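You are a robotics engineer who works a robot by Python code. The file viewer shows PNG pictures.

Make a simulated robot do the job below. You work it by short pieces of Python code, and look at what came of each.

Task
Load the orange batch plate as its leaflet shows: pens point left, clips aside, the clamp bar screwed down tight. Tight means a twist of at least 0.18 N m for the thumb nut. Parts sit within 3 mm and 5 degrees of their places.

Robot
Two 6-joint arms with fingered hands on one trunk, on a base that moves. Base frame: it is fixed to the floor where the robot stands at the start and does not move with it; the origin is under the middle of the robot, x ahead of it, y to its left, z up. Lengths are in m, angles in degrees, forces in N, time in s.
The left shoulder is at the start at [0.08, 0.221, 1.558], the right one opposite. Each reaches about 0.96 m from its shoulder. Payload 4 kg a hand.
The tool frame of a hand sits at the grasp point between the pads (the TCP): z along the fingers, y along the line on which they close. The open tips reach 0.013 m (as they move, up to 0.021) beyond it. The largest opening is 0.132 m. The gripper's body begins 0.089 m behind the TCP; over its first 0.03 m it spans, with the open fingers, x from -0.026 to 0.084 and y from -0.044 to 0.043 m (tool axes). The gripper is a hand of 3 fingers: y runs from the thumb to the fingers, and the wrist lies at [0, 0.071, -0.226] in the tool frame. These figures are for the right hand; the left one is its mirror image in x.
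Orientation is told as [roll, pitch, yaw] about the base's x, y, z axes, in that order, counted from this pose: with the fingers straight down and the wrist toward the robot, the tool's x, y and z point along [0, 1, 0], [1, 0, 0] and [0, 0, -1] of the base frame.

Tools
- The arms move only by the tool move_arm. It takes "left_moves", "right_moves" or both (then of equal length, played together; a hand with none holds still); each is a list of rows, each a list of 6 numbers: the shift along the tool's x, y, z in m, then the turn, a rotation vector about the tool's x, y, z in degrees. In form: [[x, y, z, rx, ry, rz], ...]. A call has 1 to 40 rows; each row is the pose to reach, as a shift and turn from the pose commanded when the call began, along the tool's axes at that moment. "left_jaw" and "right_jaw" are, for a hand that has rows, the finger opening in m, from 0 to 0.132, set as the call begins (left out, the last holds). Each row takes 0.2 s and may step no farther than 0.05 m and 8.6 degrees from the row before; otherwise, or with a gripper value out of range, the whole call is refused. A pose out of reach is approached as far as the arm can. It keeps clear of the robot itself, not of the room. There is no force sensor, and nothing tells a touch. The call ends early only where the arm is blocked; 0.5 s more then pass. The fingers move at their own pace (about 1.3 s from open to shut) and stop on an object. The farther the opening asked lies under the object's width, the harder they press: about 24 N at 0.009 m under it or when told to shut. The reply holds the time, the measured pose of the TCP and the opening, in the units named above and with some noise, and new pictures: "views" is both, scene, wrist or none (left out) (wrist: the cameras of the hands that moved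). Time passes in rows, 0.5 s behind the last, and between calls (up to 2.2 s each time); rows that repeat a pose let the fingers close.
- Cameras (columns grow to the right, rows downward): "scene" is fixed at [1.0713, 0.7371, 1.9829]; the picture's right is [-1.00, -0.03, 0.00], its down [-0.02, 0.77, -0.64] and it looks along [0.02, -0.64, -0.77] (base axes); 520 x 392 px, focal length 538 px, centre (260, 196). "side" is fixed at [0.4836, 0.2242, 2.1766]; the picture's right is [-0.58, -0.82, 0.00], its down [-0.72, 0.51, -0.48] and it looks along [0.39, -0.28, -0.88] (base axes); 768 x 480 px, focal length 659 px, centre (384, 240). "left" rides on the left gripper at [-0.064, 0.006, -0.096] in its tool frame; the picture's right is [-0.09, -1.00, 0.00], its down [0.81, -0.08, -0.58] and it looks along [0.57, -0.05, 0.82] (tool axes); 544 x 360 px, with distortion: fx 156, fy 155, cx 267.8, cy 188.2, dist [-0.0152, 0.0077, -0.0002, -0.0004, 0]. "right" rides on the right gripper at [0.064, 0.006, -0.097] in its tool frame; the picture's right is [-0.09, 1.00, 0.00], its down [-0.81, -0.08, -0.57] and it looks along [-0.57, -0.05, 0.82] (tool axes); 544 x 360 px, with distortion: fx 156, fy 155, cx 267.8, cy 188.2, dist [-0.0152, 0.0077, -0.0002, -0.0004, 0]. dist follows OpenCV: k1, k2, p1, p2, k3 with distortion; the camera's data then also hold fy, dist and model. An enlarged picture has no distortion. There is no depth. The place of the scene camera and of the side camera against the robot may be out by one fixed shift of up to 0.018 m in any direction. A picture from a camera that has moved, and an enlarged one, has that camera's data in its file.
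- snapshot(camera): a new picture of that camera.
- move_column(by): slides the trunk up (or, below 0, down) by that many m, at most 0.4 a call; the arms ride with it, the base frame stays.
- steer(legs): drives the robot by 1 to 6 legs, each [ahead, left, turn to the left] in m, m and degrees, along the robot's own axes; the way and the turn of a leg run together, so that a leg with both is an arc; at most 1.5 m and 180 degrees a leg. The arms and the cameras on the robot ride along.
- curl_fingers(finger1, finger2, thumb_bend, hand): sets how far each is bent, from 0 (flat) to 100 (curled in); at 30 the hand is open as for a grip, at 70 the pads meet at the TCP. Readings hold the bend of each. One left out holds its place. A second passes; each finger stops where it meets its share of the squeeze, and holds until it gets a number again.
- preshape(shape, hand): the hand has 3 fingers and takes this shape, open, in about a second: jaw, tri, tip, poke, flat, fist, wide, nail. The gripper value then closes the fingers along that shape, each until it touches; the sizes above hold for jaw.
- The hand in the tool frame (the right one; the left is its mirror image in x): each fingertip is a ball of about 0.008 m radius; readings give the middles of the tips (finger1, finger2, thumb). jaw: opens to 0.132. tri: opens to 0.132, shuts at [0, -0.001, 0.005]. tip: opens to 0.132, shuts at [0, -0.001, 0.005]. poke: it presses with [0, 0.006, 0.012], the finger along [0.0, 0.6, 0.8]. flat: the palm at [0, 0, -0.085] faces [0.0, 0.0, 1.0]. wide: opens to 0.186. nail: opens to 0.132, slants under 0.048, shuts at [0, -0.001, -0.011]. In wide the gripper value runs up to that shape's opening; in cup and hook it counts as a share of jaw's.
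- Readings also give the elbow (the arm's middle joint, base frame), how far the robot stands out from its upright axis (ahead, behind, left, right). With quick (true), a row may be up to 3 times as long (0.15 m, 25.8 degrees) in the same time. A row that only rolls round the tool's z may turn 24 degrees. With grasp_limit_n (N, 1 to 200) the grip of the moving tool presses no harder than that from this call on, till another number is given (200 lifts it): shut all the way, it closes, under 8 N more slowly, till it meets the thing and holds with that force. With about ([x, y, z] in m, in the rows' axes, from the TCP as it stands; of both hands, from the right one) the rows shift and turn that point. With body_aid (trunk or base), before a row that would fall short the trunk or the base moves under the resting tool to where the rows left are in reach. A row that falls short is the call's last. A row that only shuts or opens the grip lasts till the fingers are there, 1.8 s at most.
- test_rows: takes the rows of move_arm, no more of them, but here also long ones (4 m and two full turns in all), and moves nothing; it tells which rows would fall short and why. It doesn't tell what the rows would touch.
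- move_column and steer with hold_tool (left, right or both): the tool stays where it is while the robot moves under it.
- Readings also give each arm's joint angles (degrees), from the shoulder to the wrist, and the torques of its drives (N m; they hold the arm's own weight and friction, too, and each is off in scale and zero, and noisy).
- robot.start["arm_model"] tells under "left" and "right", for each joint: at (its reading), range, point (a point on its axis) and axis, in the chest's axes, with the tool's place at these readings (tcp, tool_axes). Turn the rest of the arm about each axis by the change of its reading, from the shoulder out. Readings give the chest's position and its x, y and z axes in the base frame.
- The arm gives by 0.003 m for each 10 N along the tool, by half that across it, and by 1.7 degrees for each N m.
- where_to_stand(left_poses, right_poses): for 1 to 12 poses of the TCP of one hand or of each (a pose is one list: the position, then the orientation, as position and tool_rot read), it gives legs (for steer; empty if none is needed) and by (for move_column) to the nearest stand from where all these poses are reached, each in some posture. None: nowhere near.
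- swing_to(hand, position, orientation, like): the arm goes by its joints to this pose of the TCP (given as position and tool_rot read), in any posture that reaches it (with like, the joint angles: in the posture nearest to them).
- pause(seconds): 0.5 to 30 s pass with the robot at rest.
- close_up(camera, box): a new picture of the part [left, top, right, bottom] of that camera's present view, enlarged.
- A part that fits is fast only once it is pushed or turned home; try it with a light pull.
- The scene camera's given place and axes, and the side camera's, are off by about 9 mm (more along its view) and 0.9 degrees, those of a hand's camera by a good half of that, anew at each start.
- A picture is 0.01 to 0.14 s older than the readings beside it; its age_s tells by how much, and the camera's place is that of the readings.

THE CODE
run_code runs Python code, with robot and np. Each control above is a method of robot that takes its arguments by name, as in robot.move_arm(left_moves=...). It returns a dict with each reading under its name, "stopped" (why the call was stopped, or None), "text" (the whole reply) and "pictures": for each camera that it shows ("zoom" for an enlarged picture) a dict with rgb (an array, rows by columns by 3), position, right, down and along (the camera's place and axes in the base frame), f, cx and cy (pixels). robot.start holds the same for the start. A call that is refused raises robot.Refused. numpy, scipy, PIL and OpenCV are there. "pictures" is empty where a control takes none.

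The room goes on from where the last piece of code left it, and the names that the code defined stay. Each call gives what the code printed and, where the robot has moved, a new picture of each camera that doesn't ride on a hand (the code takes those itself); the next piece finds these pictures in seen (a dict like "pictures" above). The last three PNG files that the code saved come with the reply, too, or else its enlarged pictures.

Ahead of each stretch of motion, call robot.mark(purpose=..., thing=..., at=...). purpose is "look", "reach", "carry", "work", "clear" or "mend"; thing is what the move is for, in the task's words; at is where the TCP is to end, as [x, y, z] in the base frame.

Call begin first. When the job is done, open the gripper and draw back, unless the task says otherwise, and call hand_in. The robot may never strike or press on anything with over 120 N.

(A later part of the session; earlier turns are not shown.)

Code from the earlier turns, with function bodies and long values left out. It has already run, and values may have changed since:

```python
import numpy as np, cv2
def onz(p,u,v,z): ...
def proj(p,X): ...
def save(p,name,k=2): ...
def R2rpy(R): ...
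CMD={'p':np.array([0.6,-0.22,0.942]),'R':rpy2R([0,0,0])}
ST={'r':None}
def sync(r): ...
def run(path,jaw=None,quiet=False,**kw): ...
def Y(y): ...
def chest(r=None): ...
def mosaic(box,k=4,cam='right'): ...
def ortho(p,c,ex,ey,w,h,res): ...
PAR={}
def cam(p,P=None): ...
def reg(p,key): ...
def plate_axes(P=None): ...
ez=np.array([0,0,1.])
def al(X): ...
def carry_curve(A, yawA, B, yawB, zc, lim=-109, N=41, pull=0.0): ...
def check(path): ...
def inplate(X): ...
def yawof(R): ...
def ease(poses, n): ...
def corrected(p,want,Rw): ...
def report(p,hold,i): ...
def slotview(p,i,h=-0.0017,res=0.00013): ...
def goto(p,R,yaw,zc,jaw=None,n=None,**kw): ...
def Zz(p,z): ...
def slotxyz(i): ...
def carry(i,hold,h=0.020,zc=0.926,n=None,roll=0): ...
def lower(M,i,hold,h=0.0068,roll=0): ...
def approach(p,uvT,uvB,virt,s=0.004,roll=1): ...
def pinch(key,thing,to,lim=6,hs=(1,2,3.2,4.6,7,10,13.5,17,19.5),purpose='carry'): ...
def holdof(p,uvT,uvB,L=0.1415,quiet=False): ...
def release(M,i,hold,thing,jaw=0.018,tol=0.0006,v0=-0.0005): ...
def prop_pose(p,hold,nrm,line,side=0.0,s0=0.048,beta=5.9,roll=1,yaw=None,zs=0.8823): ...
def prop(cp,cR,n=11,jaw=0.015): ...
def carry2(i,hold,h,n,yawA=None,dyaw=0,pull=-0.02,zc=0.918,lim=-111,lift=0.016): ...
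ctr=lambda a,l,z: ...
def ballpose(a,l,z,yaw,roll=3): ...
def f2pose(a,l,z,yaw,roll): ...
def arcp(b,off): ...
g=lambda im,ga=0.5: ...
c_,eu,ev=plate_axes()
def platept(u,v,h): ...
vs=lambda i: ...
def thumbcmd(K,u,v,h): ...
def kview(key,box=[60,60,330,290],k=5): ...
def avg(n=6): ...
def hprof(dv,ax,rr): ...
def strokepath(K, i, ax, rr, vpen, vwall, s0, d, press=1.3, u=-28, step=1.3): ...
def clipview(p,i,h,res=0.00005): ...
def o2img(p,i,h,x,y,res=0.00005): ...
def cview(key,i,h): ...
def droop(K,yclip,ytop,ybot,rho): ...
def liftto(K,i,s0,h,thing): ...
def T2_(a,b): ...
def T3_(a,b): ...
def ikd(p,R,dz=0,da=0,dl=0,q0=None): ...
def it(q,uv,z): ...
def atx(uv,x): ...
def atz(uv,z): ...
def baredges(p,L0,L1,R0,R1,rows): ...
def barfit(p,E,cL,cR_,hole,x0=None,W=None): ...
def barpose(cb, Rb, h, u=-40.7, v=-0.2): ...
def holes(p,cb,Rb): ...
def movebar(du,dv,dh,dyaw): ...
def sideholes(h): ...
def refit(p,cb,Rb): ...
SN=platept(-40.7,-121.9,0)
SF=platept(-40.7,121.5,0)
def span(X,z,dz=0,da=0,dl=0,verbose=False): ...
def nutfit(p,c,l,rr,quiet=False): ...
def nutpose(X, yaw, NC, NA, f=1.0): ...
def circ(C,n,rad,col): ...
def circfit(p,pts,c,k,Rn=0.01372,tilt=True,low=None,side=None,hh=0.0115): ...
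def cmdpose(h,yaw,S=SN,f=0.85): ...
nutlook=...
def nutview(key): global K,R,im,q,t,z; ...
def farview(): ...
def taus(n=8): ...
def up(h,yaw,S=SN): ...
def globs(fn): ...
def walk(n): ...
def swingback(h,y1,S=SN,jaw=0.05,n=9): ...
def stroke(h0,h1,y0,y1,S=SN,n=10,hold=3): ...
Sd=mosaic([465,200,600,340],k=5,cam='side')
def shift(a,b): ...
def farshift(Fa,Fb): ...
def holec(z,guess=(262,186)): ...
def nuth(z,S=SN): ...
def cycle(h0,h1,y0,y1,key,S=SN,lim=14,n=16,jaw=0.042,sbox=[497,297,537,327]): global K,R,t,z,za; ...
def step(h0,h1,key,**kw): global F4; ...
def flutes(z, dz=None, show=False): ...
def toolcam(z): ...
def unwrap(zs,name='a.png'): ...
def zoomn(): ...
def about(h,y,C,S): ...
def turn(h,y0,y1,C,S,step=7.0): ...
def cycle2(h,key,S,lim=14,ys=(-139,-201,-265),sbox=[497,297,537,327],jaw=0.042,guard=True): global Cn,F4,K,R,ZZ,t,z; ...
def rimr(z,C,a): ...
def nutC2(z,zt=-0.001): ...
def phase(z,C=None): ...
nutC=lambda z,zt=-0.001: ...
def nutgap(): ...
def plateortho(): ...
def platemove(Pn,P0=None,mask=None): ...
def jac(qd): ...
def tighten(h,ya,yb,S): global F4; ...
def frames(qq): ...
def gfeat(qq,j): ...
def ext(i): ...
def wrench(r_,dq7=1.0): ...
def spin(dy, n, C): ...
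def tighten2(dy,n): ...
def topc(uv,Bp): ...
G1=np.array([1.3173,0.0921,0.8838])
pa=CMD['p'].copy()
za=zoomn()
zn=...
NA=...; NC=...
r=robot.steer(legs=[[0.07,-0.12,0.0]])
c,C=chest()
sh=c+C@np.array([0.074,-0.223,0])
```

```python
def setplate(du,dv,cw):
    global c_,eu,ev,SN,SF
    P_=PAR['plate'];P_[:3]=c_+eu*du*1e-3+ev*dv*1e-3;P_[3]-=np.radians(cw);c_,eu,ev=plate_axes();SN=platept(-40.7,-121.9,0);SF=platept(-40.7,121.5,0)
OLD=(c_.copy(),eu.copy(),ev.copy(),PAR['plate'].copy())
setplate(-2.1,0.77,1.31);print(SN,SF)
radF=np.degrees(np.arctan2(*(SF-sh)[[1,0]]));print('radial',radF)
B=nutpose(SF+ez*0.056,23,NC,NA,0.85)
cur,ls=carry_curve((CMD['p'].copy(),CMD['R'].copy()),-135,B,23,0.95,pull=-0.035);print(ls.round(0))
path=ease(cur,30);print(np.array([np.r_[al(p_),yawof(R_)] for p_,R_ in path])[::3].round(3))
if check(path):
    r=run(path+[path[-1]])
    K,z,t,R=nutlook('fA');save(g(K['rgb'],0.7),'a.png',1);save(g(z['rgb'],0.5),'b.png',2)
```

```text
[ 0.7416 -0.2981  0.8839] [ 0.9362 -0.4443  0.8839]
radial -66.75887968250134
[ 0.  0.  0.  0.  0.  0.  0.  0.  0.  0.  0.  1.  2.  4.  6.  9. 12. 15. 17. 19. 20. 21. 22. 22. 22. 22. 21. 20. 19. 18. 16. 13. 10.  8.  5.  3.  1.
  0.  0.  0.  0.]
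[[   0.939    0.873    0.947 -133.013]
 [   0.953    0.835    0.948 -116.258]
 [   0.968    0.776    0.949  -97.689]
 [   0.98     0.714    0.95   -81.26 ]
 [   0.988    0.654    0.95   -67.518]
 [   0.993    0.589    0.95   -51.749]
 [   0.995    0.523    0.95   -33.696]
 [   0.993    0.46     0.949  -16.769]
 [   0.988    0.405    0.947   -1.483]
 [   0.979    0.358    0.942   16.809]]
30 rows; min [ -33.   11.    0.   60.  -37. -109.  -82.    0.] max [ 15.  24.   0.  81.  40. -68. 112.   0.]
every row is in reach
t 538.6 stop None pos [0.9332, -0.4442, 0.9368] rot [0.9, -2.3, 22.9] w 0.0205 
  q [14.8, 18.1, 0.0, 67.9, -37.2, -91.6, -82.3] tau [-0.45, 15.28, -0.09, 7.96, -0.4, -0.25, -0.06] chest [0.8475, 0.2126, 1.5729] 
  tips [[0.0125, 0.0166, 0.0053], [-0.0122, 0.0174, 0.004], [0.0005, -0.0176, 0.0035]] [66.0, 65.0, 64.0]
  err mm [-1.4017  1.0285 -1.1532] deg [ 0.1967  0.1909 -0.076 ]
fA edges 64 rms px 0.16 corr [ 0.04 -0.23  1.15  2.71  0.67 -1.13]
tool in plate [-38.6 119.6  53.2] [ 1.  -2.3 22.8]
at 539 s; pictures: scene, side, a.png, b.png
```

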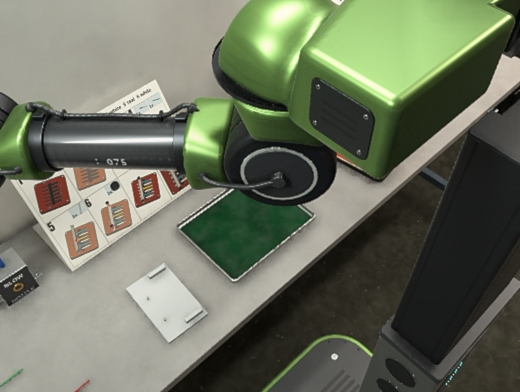

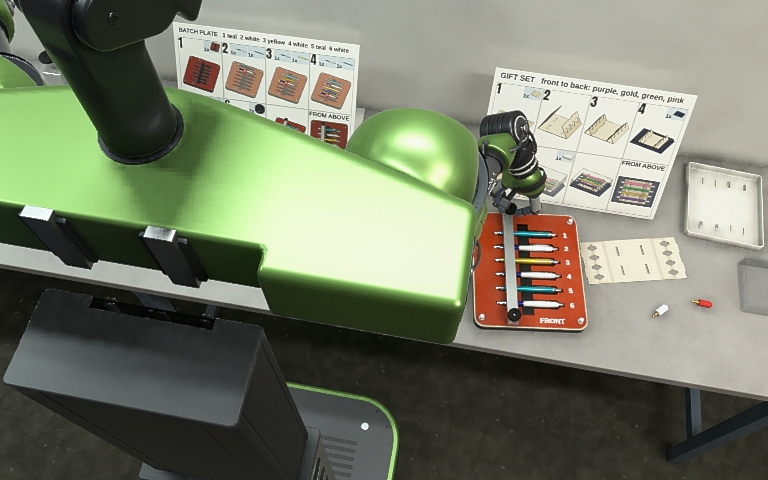

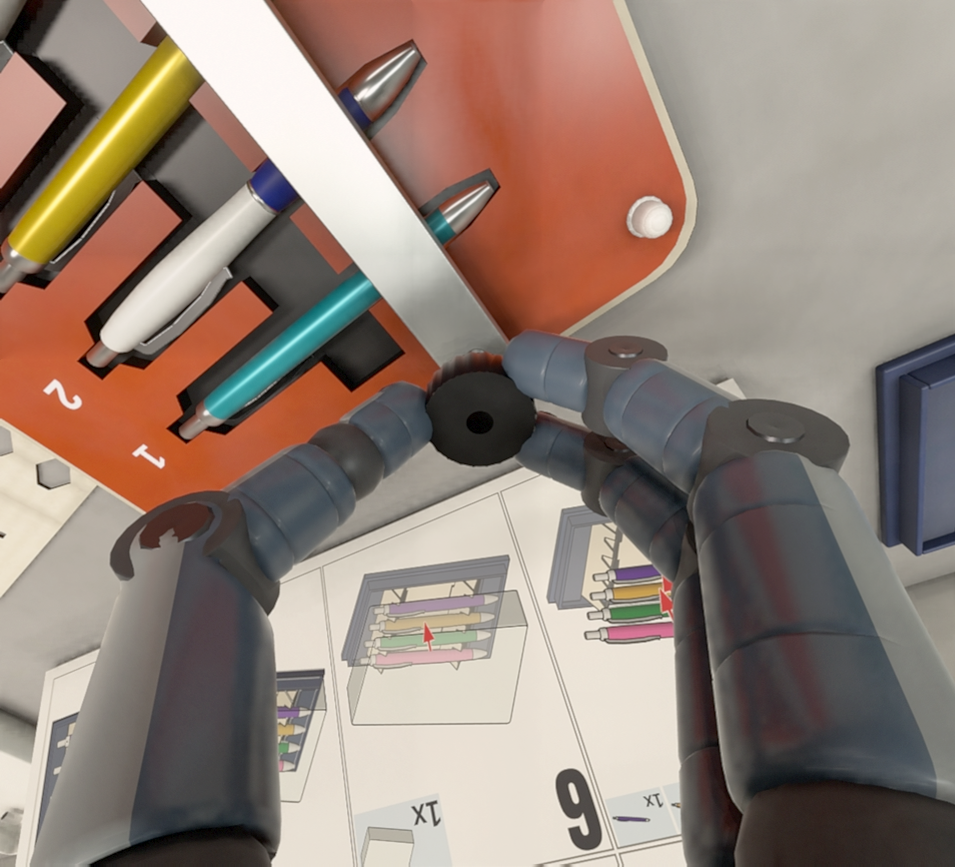

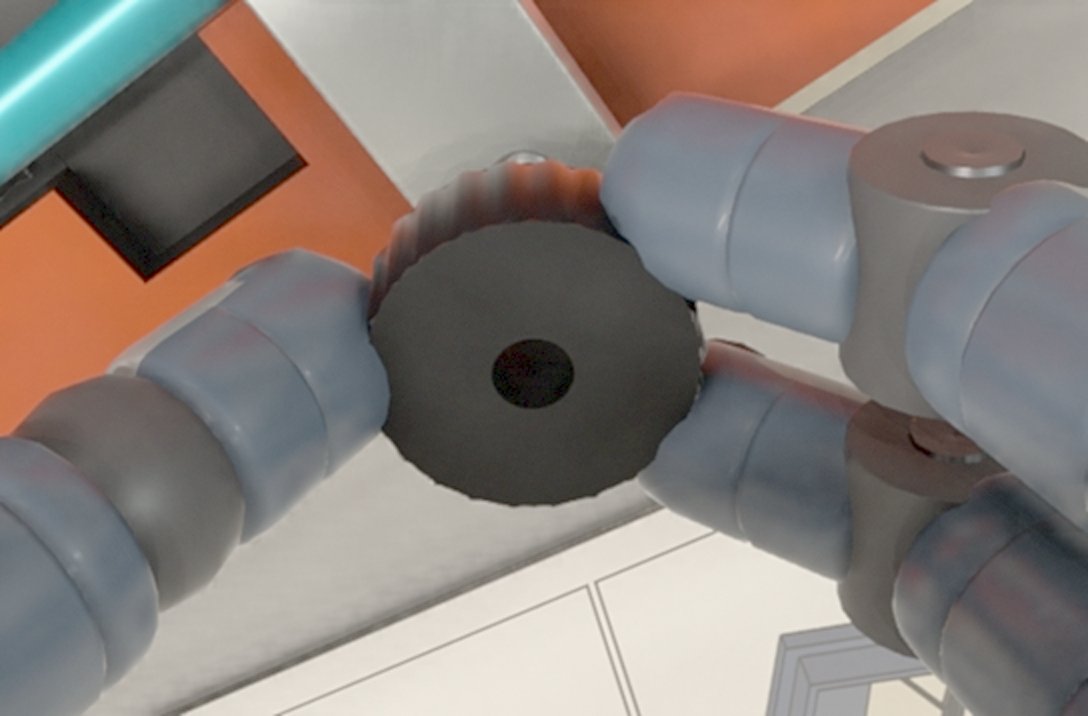

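```python
NC,NA=circfit(z,[(370,335),(383,432),(405,460),(436,483),(473,499),(515,506),(555,506),(596,496),(633,477),(701,387),(704,350),(696,305),(628,241),(580,224),(540,220),(495,224),(448,241),(406,273),(381,305)],(533,373.5),2)
X=t+R@NC;print('top',inplate(X).round(1),'bottom',inplate(t+R@(NC+NA*0.018)).round(1),'axis',np.degrees([(R@NA)@eu,(R@NA)@ev]).round(1))
FZ=farview();qS=cam(reg(dict(FZ),'side'));q=qS;im=cv2.resize(g(FZ['rgb'],0.6),None,fx=2,fy=2,interpolation=cv2.INTER_CUBIC)
bias=-0.0002*eu+0.001*ev
circ(X+bias,R@NA,.01372,(255,255,0));circ(X+bias,R@NA,.0032,(255,255,0));circ(SF+ez*.026+bias,ez,.0025,(0,255,0));circ(SF+ez*.0145+bias,ez,.003,(0,255,0));save(im,'a.png',0.8)
```

```text
nut in tool [ 0.3  1.4 -2.1] tilt deg [ 0.5 -1.8] rms 0.64
top [-39.9 120.   55.3] bottom [-40.3 119.7  37.3] axis [-1.2 -1. ]
at 539 s; pictures: a.png
```

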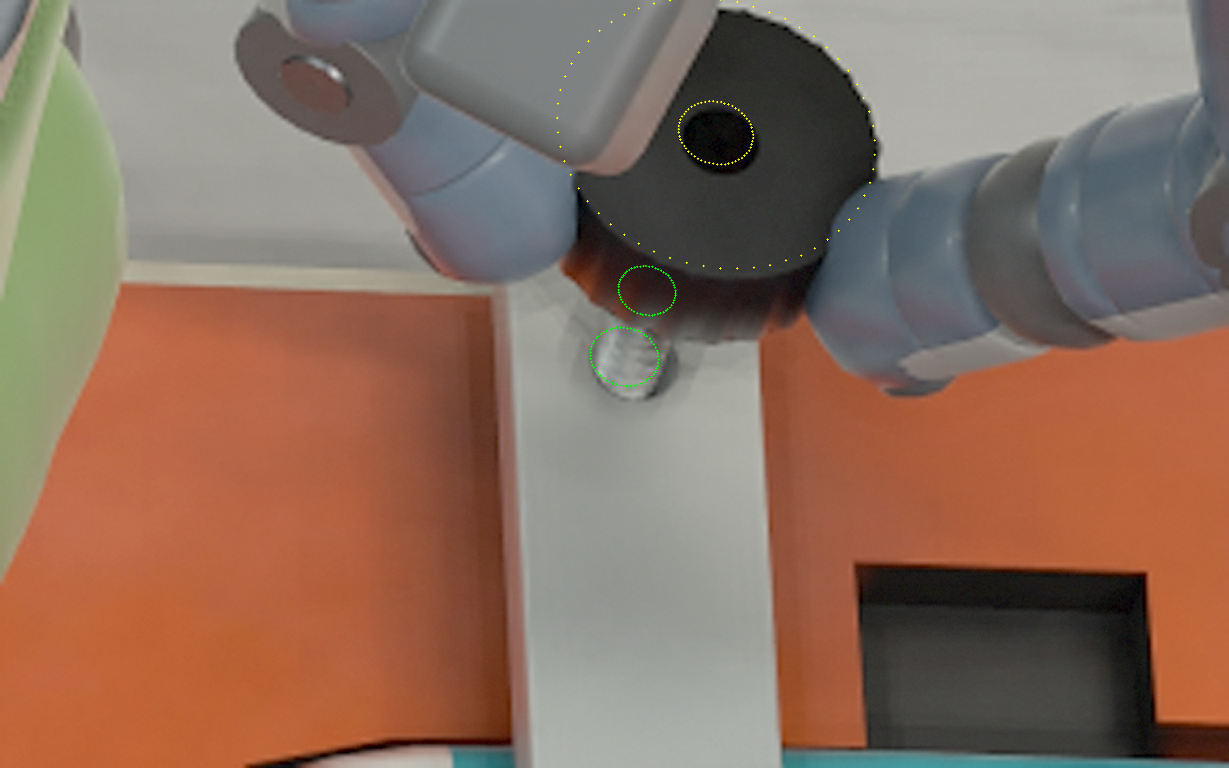

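```python
OFF=CMD['p']-t;dRo=CMD['R']@R.T;print('off',OFF*1e3)
OFF[2]=0.0;OFF[:2]*=0.8
path=[cmdpose(h,23,SF) for h in (53.5,51,48.5,46.5,45,44.3,44.3)]
if check(path):
    r=run(path);nutview('fB')
    FZ=farview();q=cam(reg(dict(FZ),'side'));im=cv2.resize(g(FZ['rgb'],0.6),None,fx=2,fy=2,interpolation=cv2.INTER_CUBIC);bias=0.0001*eu+0.0001*ev
    X=t+R@NC;circ(X+bias,R@NA,.01372,(255,255,0));circ(X+bias,R@NA,.0032,(255,255,0));save(im,'a.png',0.8)
```

```text
off [ 1.1914 -0.399   0.8694]
7 rows; min [ 14.  18.   0.  65. -38. -91. -81.   0.] max [ 14.  18.   0.  67. -38. -89. -79.   0.]
every row is in reach
t 540.2 stop None pos [0.936, -0.4458, 0.9241] rot [-0.6, -1.6, 23.4] w 0.0206 
  q [14.2, 18.2, 0.0, 65.5, -38.0, -89.0, -80.1] tau [-0.71, 15.35, -0.21, 7.52, -0.13, 0.1, 0.01] chest [0.8465, 0.2138, 1.5733] 
  tips [[0.0123, 0.0158, 0.0038], [-0.0116, 0.0162, 0.0042], [0.0005, -0.0176, 0.0035]] [66.0, 65.0, 64.0]
  err mm [-0.0304 -0.3431 -1.9757] deg [0.1378 0.0837 0.2114]
fB edges 57 rms px 0.18 corr [ 1.25 -1.06  1.56  2.83  1.19 -0.91]
tool in plate [-38.9 122.6  40.9] [-0.3 -1.6 23.3]
top [-40.3 123.   43. ] bottom [-40.3 122.9  24. ]
at 540 s; pictures: scene, side, b.png, a.png
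```

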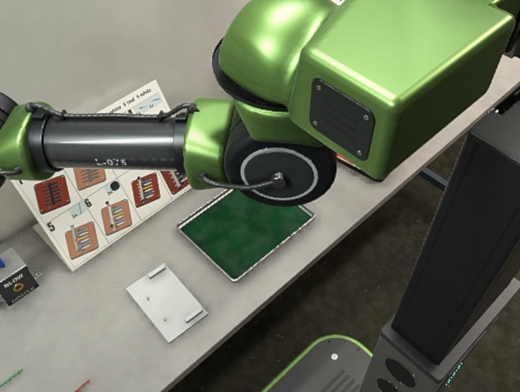

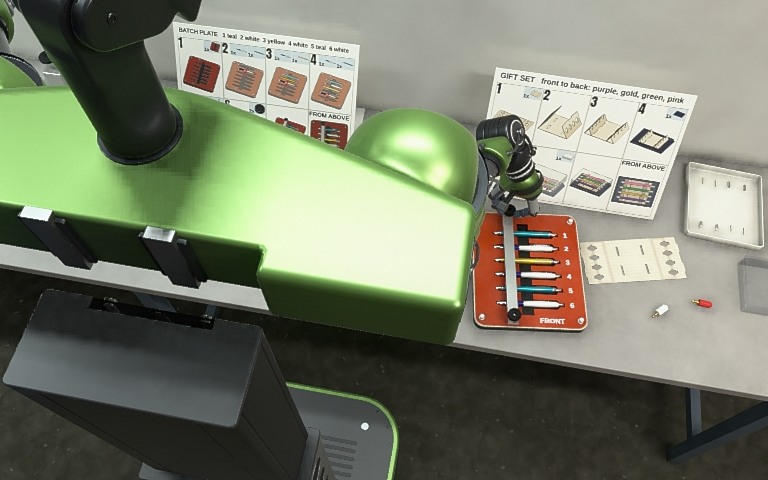

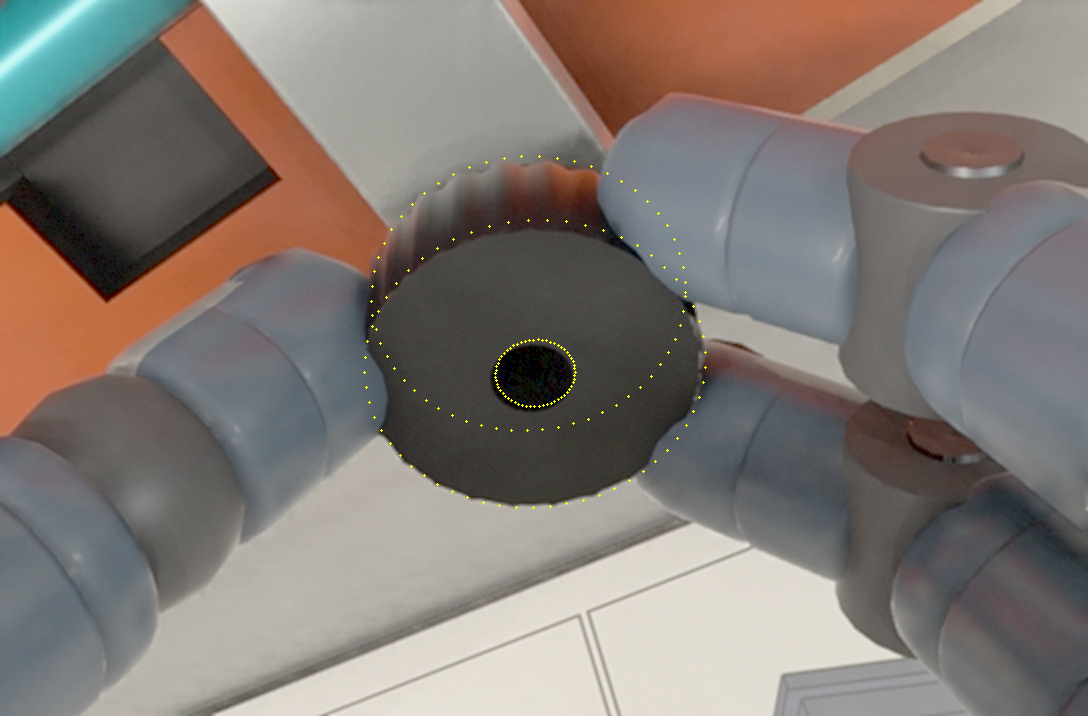

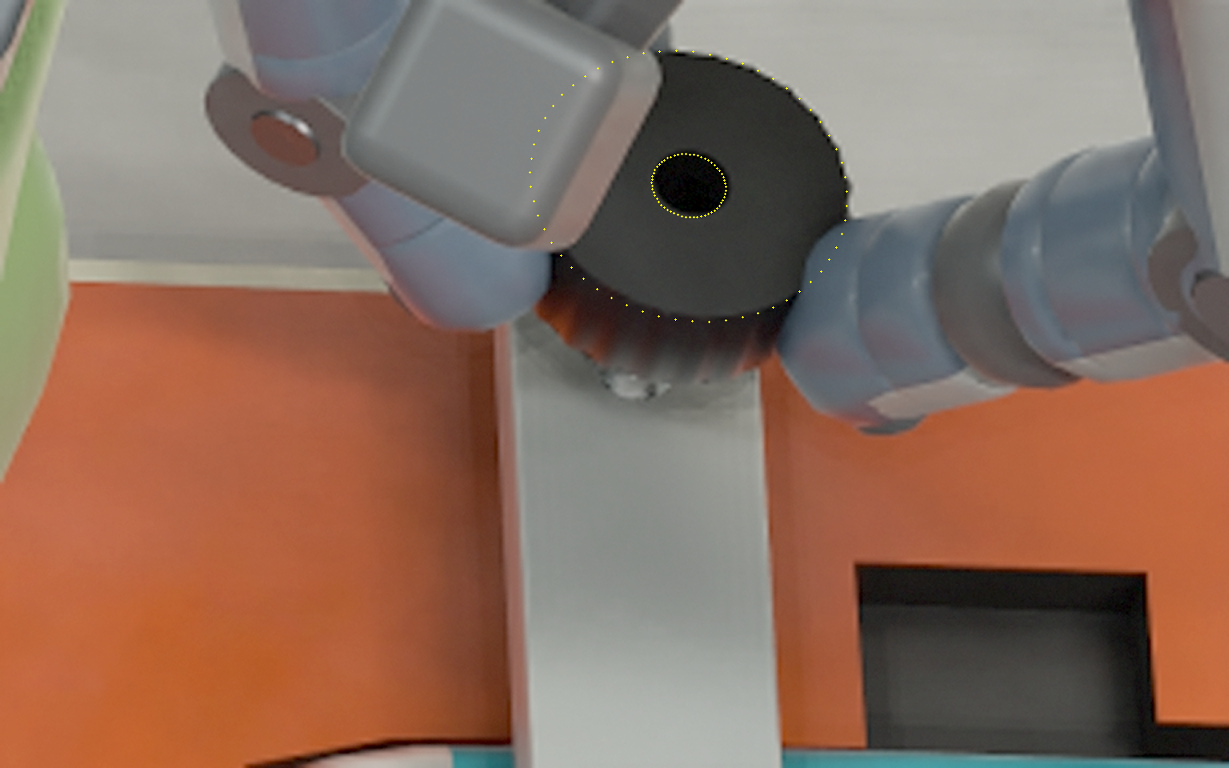

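```python
C1,A1=circfit(z,[(367,340),(381,432),(404,459),(436,482),(473,497),(515,504),(555,504),(596,495),(633,476),(699,390),(703,352),(696,315),(640,256),(590,236),(540,230),(495,233),(448,248),(406,278),(378,312)],(532,376),2,low=[(392,230),(415,207),(470,174),(505,165),(543,163),(580,170)])
X=t+R@C1;print('top',inplate(X).round(1),'bottom',inplate(t+R@(C1+A1*0.018)).round(1),'axis',np.degrees([(R@A1)@eu,(R@A1)@ev]).round(1));print(wrench(ST['r'],0)[0].round(2))
```

```text
nut in tool [-0.1  1.3 -2. ] tilt deg [ 3.3 -0.6] rms 0.75
top [-39.9 123.3  42.9] bottom [-40.7 122.6  24.9] axis [-2.3 -2.1]
[-1.49  0.79  1.85  0.01 -0.    0.02]
at 540 s; pictures: none, as the robot has not moved
```

```python
NC,NA=C1,A1
OFF=np.array([0.0,0.0002,0.0013])
path=[cmdpose(h,23,SF) for h in (43.2,43.0,42,40.5,39.5,39.5)]
print([(p_-CMD['p']).round(4) for p_,R_ in path][:2],R2rpy(path[0][1]))
r=run(path);nutview('fC');print(wrench(r,0)[0].round(2))
```

```text
[array([-0.001 ,  0.0009,  0.0003]), array([-0.001 ,  0.0009,  0.0001])] [-3.0992 -0.6614 23.1952]
t 541.5 stop None pos [0.9351, -0.4461, 0.9205] rot [-2.8, -0.7, 23.0] w 0.0206 
  q [13.6, 16.6, 0.0, 66.8, -39.2, -87.8, -77.6] tau [-0.19, 15.43, -0.12, 7.89, -0.44, -0.08, -0.06] chest [0.8468, 0.2133, 1.5733] 
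  tips [[0.0123, 0.0158, 0.0038], [-0.0116, 0.0162, 0.0042], [0.0005, -0.0176, 0.0035]] [66.0, 65.0, 64.0]
  err mm [ 0.0398 -1.5229 -2.2035] deg [ 0.2904  0.0818 -0.1916]
fC edges 55 rms px 0.15 corr [ 1.26  0.15  1.6   1.92  1.6  -1.27]
tool in plate [-39.5 121.2  36.5] [-2.6 -0.6 22.9]
top [-40.5 121.9  38.5] bottom [-40.7 121.7  19.5]
[-0.86 -0.01 -0.26  0.    0.    0.01]
at 542 s; pictures: scene, side, b.png
```

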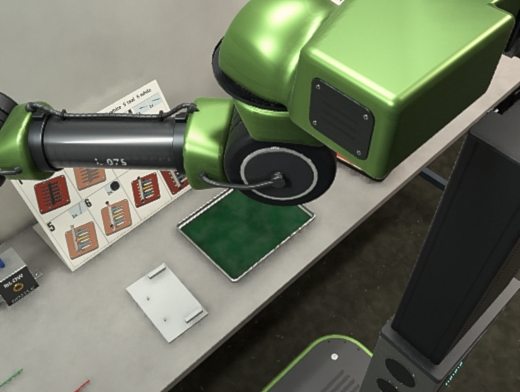

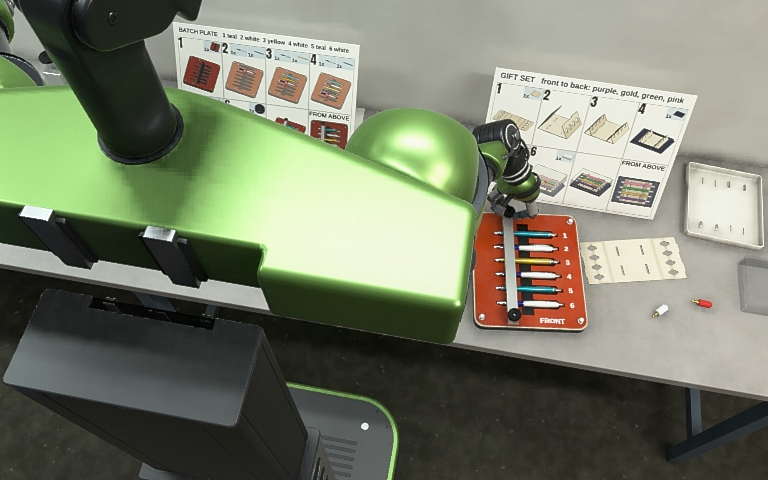

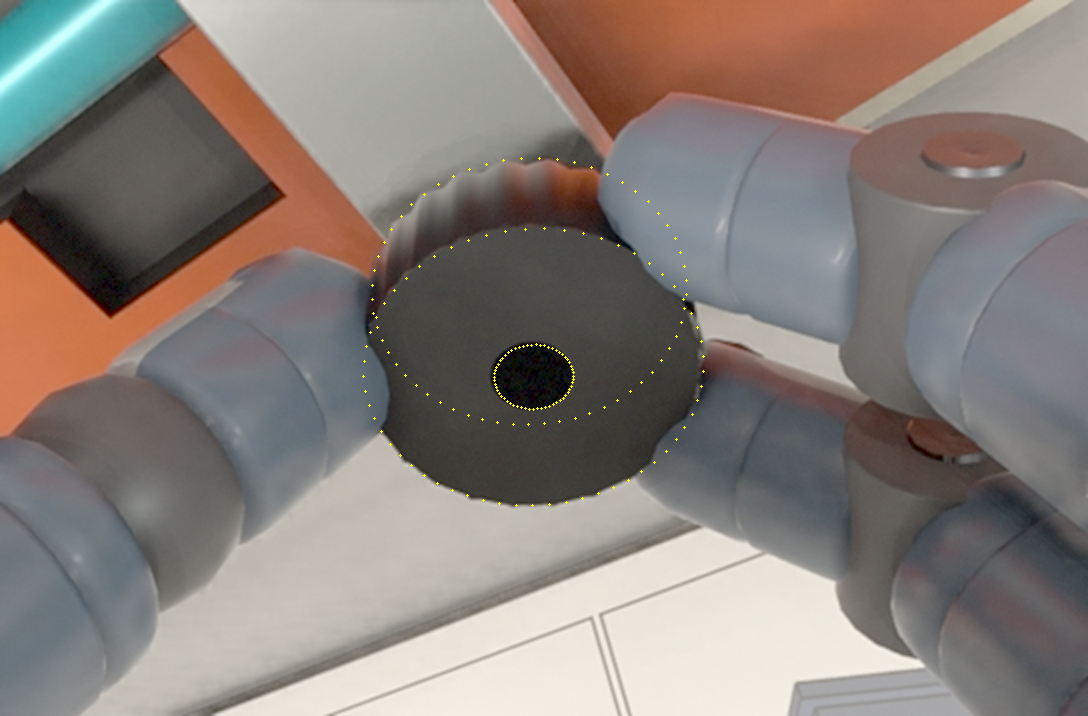

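```python
r=run([cmdpose(h,23,SF) for h in (38.3,37.2,36.5,36.5)]);nutview('fD');print(wrench(r,0)[0].round(2))
```

```text
t 542.4 stop None pos [0.9346, -0.4459, 0.9158] rot [-2.8, -0.7, 23.0] w 0.0211 
  q [13.7, 16.8, 0.0, 66.0, -39.2, -87.4, -77.4] tau [0.77, 16.19, -0.25, 7.91, -0.58, 0.35, 0.1] chest [0.8475, 0.2136, 1.5727] 
  tips [[0.0123, 0.0158, 0.0038], [-0.0116, 0.0162, 0.0042], [0.0005, -0.0176, 0.0035]] [66.0, 65.0, 64.0]
  err mm [-0.4602 -1.3229 -3.9035] deg [ 0.2904  0.0818 -0.1916]
fD edges 54 rms px 0.17 corr [ 1.17 -0.41  0.17  2.36  2.   -1.66]
tool in plate [-39.4 121.   34.2] [-2.6 -0.7 22.9]
top [-40.5 121.6  36.2] bottom [-40.6 121.4  17.2]
[-2.91 -1.04  1.58 -0.02  0.01 -0.01]
at 542 s; pictures: scene, side, b.png
```

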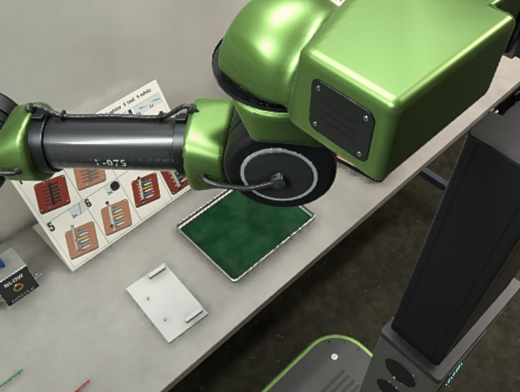

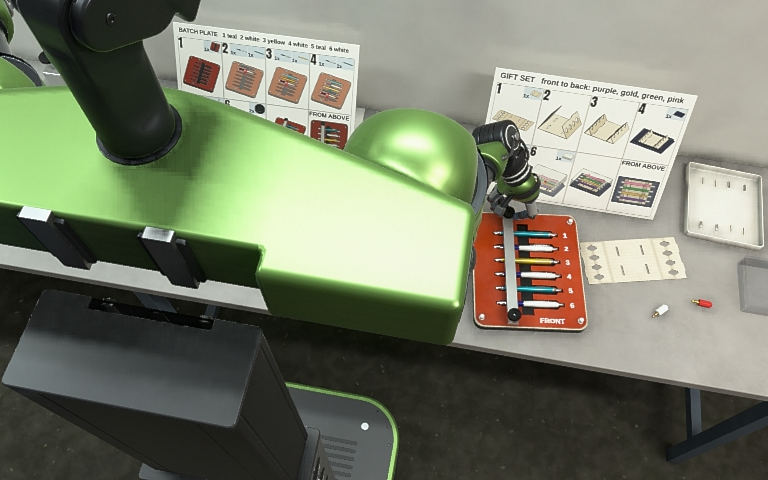

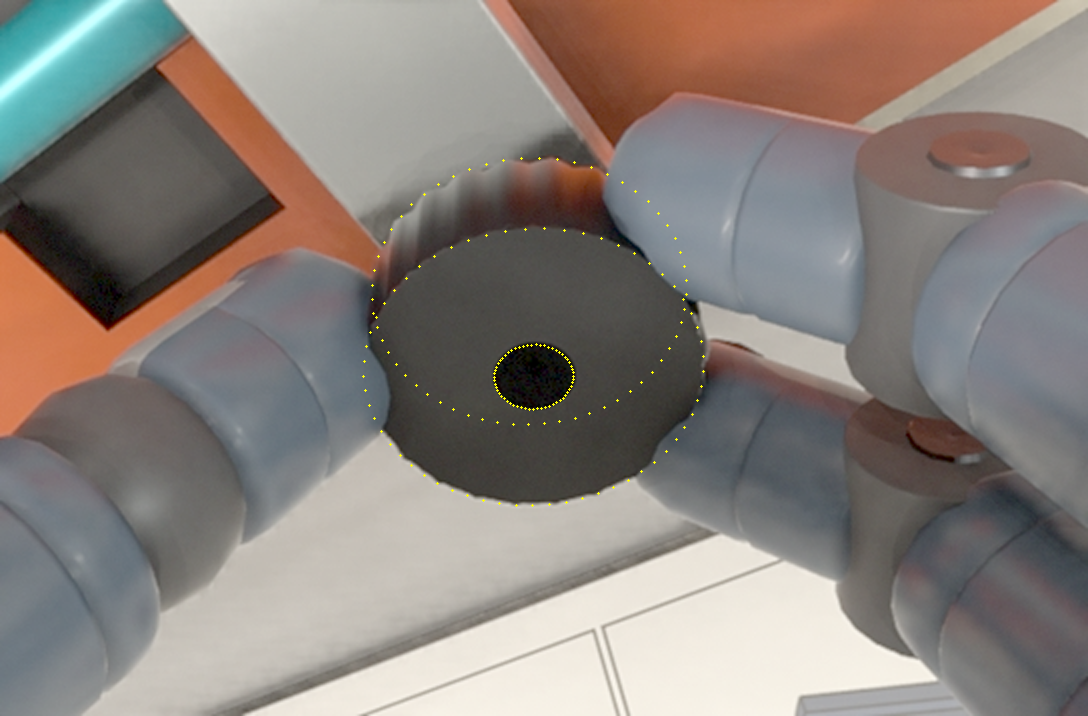

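```python
robot.mark(purpose='work',thing='second thumb nut',at=[float(x) for x in SF+ez*0.031])
OFF=np.array([-0.0002,0.0006,0.0013]);FA=mosaic([530,225,600,335],k=5,cam='side')
def pshift(Fa,Fb):
    A=Fa['rgb'][...,0].astype(np.float32)-Fa['rgb'][...,2];B_=Fb['rgb'][...,0].astype(np.float32)-Fb['rgb'][...,2]
    mask=np.zeros(A.shape,np.uint8);mask[A.shape[0]//2:]=1;M=np.eye(2,3,dtype=np.float32);cv2.findTransformECC(A,B_,M,cv2.MOTION_EUCLIDEAN,(3,200,1e-6),mask,5)
    qq=cam(reg(dict(Fa),'side'));o={}
    P_=[platept(60,-110,0),platept(0,-110,0),platept(30,-60,0)];uv=proj(qq,np.array(P_));uv2=uv@M[:,:2].T+M[:,2]
    X0=np.array([inplate(p_)[:2] for p_ in P_]);X1=np.array([inplate(onz(qq,*u_,c_[2]))[:2] for u_ in uv2])
    a0,a1=X0-X0.mean(0),X1-X1.mean(0);th=np.arctan2((a0[:,0]*a1[:,1]-a0[:,1]*a1[:,0]).sum(),(a0*a1).sum());Q=np.array([[np.cos(th),-np.sin(th)],[np.sin(th),np.cos(th)]])
    f=lambda p_:(Q@(np.array(p_)-X0.mean(0))+X1.mean(0)-p_).round(2)
    return dict(far=f([-40.7,121.5]),mid=f([0,0]),cw=round(-np.degrees(th),2))
ys=np.linspace(23,-235,32)[1:];full=[cmdpose(36.5-0.75*(i+1)/31,y,SF) for i,y in enumerate(ys)]
if check(full):
    r=run(full[:15]);w=wrench(r)[0];print('F base',(CMD['R']@w[:3]).round(1),'M',w[3:].round(2));nutview('fE')
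    FB=mosaic([530,225,600,335],k=5,cam='side');print(pshift(FA,FB));save(g(K['rgb'],0.7),'a.png',1)
```

```text
31 rows; min [  13.    7.    0.   40.  -38. -113.  -70.    0.] max [ 29.  33.   0.  79.  40. -49. 160.   0.]
every row is in reach
t 546.0 stop None pos [0.9364, -0.4428, 0.9182] rot [-2.5, -1.0, -101.4] w 0.0211 
  q [24.8, 31.0, 0.0, 43.9, 18.8, -109.4, 33.1] tau [1.6, 16.33, -0.27, 6.61, -0.26, -0.44, 0.14] chest [0.8487, 0.2141, 1.5729] 
  tips [[0.0123, 0.0158, 0.0038], [-0.0116, 0.0162, 0.0042], [0.0005, -0.0176, 0.0035]] [66.0, 66.0, 64.0]
  err mm [ 0.0812 -0.2849 -1.1406] deg [-0.2721  0.0376  0.25  ]
F base [-2.4 -0.2 -4. ] M [0.01 0.03 0.1 ]
fE edges 30 rms px 0.4 corr [-0.31 -2.07 -0.3  -0.21 -0.33 -1.44]
tool in plate [-41.8 121.5  33.4] [  -2.5   -0.9 -101.6]
top [-40.6 121.9  35.3] bottom [-40.7 122.2  16.4]
{'far': array([0.04, 0.01]), 'mid': array([0.03, 0.  ]), 'cw': np.float64(0.01)}
at 546 s; pictures: scene, side, b.png, a.png
```

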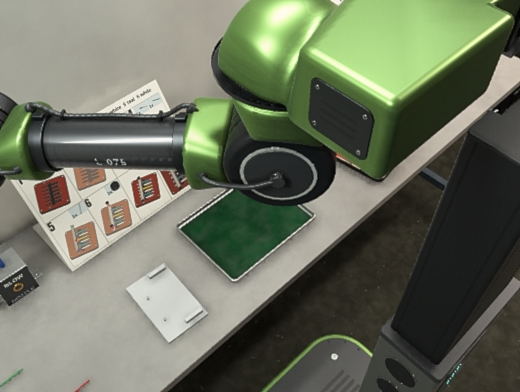

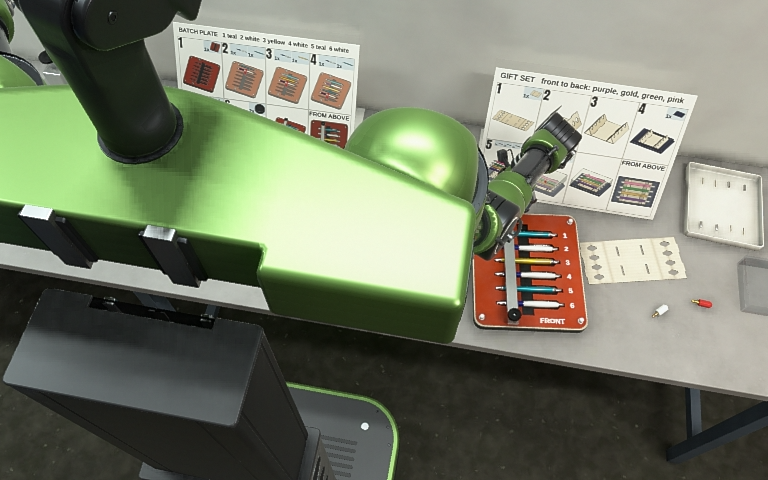

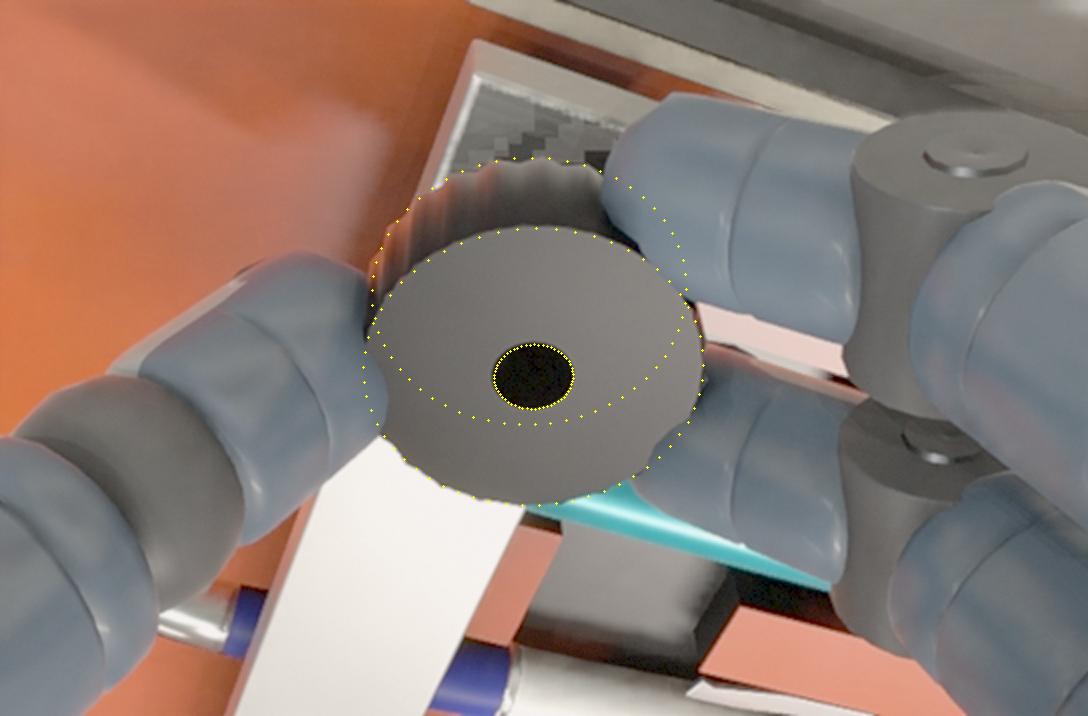

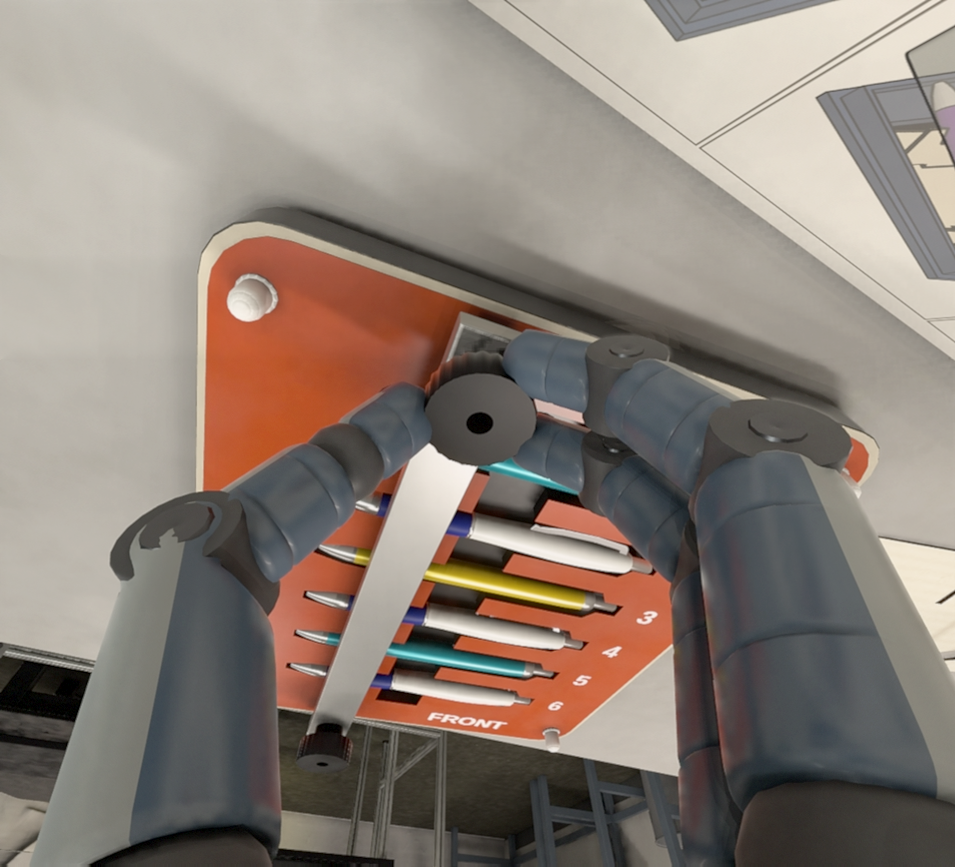

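```python
r=run(full[15:]);w=wrench(r)[0];print('F base',(CMD['R']@w[:3]).round(1),'M',w[3:].round(2));nutview('fF')
FB=mosaic([530,225,600,335],k=5,cam='side');print(pshift(FA,FB));save(g(K['rgb'],0.7),'a.png',1)
```

```text
t 549.9 stop None pos [0.9362, -0.4457, 0.9175] rot [-3.1, -0.3, 125.3] w 0.0204 
  q [25.3, 6.8, 0.0, 79.3, 16.7, -48.9, 158.5] tau [-0.31, 9.77, -0.15, 7.79, -0.03, -0.2, -0.13] chest [0.8482, 0.2132, 1.5735] 
  tips [[0.0118, 0.0154, 0.0052], [-0.0116, 0.0162, 0.0042], [0.0005, -0.0176, 0.0035]] [66.0, 66.0, 63.0]
  err mm [-0.5057 -0.9286 -1.4535] deg [ 0.2161 -0.16    0.1065]
F base [-1.7  1.7 -0.9] M [-0.    0.02  0.04]
fF edges 21 rms px 0.16 corr [-0.27  0.34  0.31 -1.4  -0.25 -0.44]
tool in plate [-40.3 122.5  33.6] [ -3.1  -0.2 125.3]
top [-40.7 121.3  35.6] bottom [-40.6 121.4  16.6]
{'far': array([0.05, 0.01]), 'mid': array([0.03, 0.01]), 'cw': np.float64(0.01)}
at 550 s; pictures: scene, side, b.png, a.png
```

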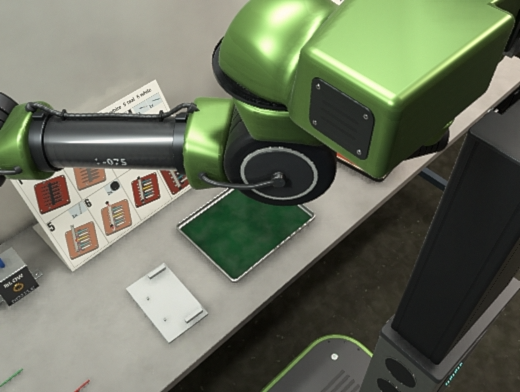

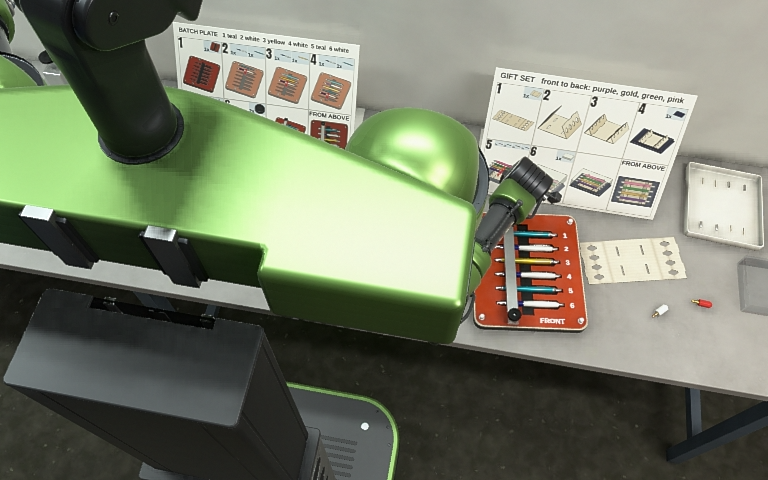

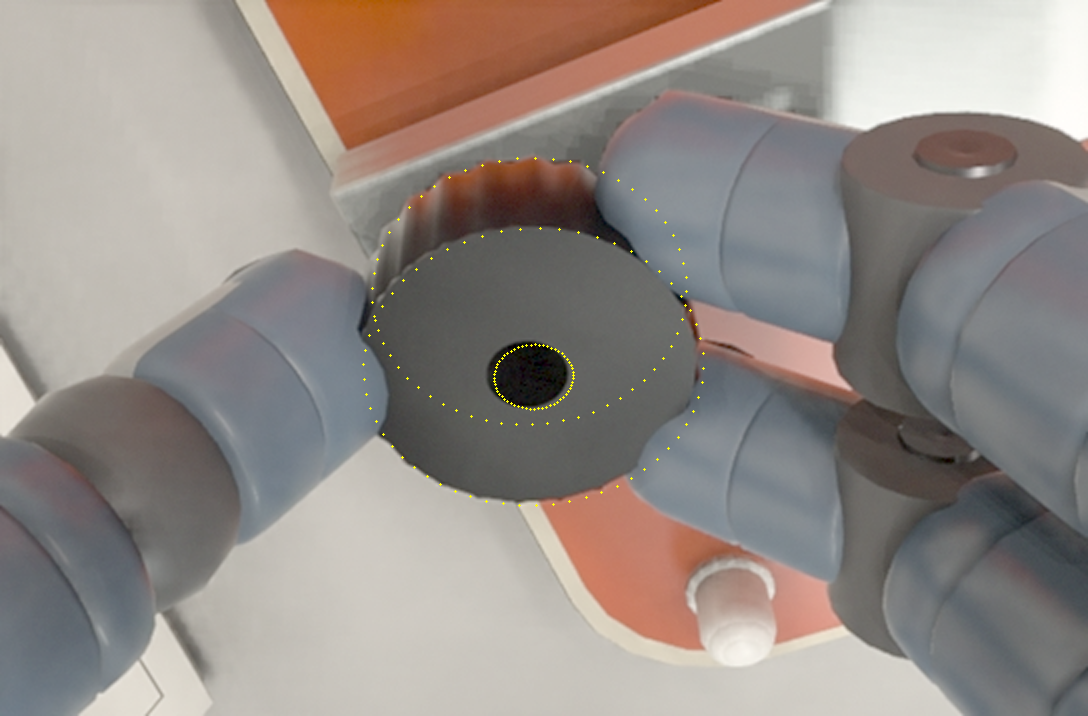

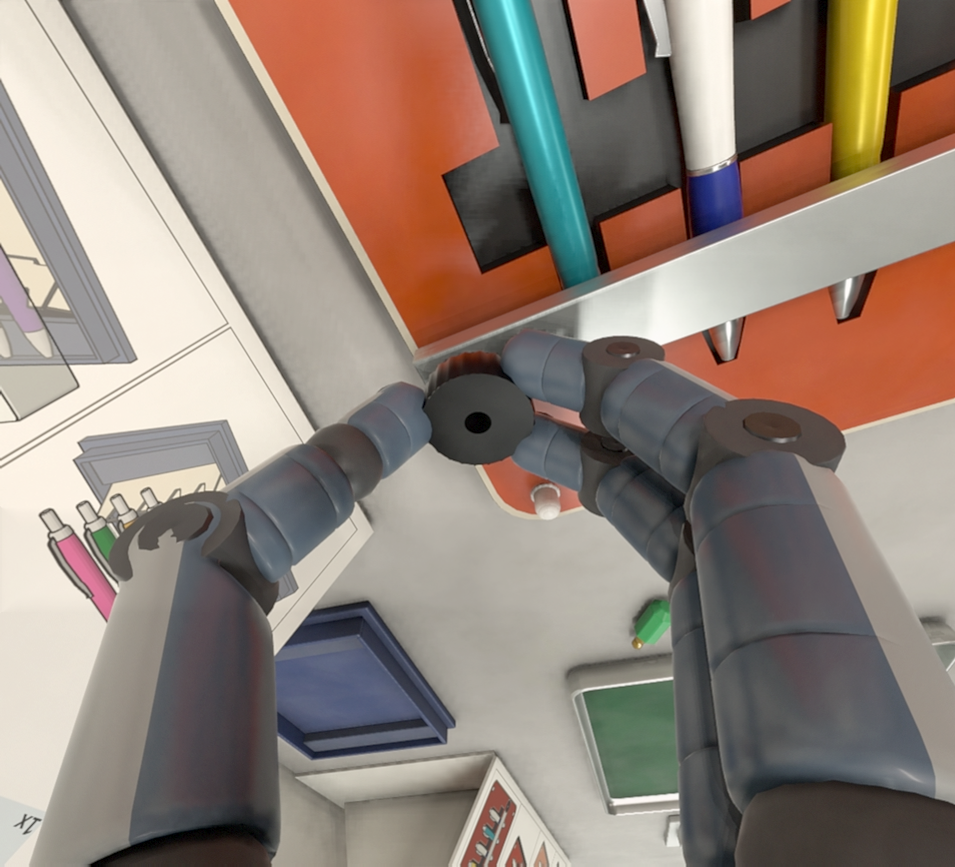

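```python
Sc=mosaic([520,225,570,315],k=6,cam='side');reg(Sc,'side')
qn=cam(Sc);rows_=[]
for i in range(1,7):
    a_=ortho(qn,platept(33,vs(i)+2,-1.7),eu,ev,0.064,0.022,0.0001)
    c0,eu0,ev0,_=OLD;b_=ortho(cam(reg(dict(Sd),'side')),c0+eu0*0.033+ev0*(vs(i)+2)*1e-3-ez*0.0017,eu0,ev0,0.064,0.022,0.0001)
    rows_.append(np.hstack([g(b_,0.45),g(a_,0.45)]))
save(np.vstack(rows_),'a.png',0.9)
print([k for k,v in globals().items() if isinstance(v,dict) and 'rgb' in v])
```

```text
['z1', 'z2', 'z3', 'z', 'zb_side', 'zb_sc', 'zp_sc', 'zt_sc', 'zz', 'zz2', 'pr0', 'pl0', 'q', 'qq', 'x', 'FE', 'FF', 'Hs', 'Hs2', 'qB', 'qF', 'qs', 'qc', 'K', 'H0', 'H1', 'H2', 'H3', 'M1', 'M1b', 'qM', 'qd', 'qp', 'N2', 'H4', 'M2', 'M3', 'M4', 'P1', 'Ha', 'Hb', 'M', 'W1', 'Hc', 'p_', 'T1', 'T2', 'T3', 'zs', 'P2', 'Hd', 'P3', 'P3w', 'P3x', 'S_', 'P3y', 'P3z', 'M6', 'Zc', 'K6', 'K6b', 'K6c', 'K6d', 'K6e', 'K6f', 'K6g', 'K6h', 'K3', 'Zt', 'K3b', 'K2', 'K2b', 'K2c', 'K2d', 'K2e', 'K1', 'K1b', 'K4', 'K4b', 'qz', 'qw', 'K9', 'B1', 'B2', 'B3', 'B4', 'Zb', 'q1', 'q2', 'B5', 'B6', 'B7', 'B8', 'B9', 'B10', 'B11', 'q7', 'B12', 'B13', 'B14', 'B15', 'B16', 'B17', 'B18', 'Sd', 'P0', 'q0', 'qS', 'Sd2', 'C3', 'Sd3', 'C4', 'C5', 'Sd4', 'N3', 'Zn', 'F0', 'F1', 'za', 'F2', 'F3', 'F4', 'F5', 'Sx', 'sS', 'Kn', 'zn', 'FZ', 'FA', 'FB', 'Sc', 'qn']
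at 550 s; pictures: a.png
```

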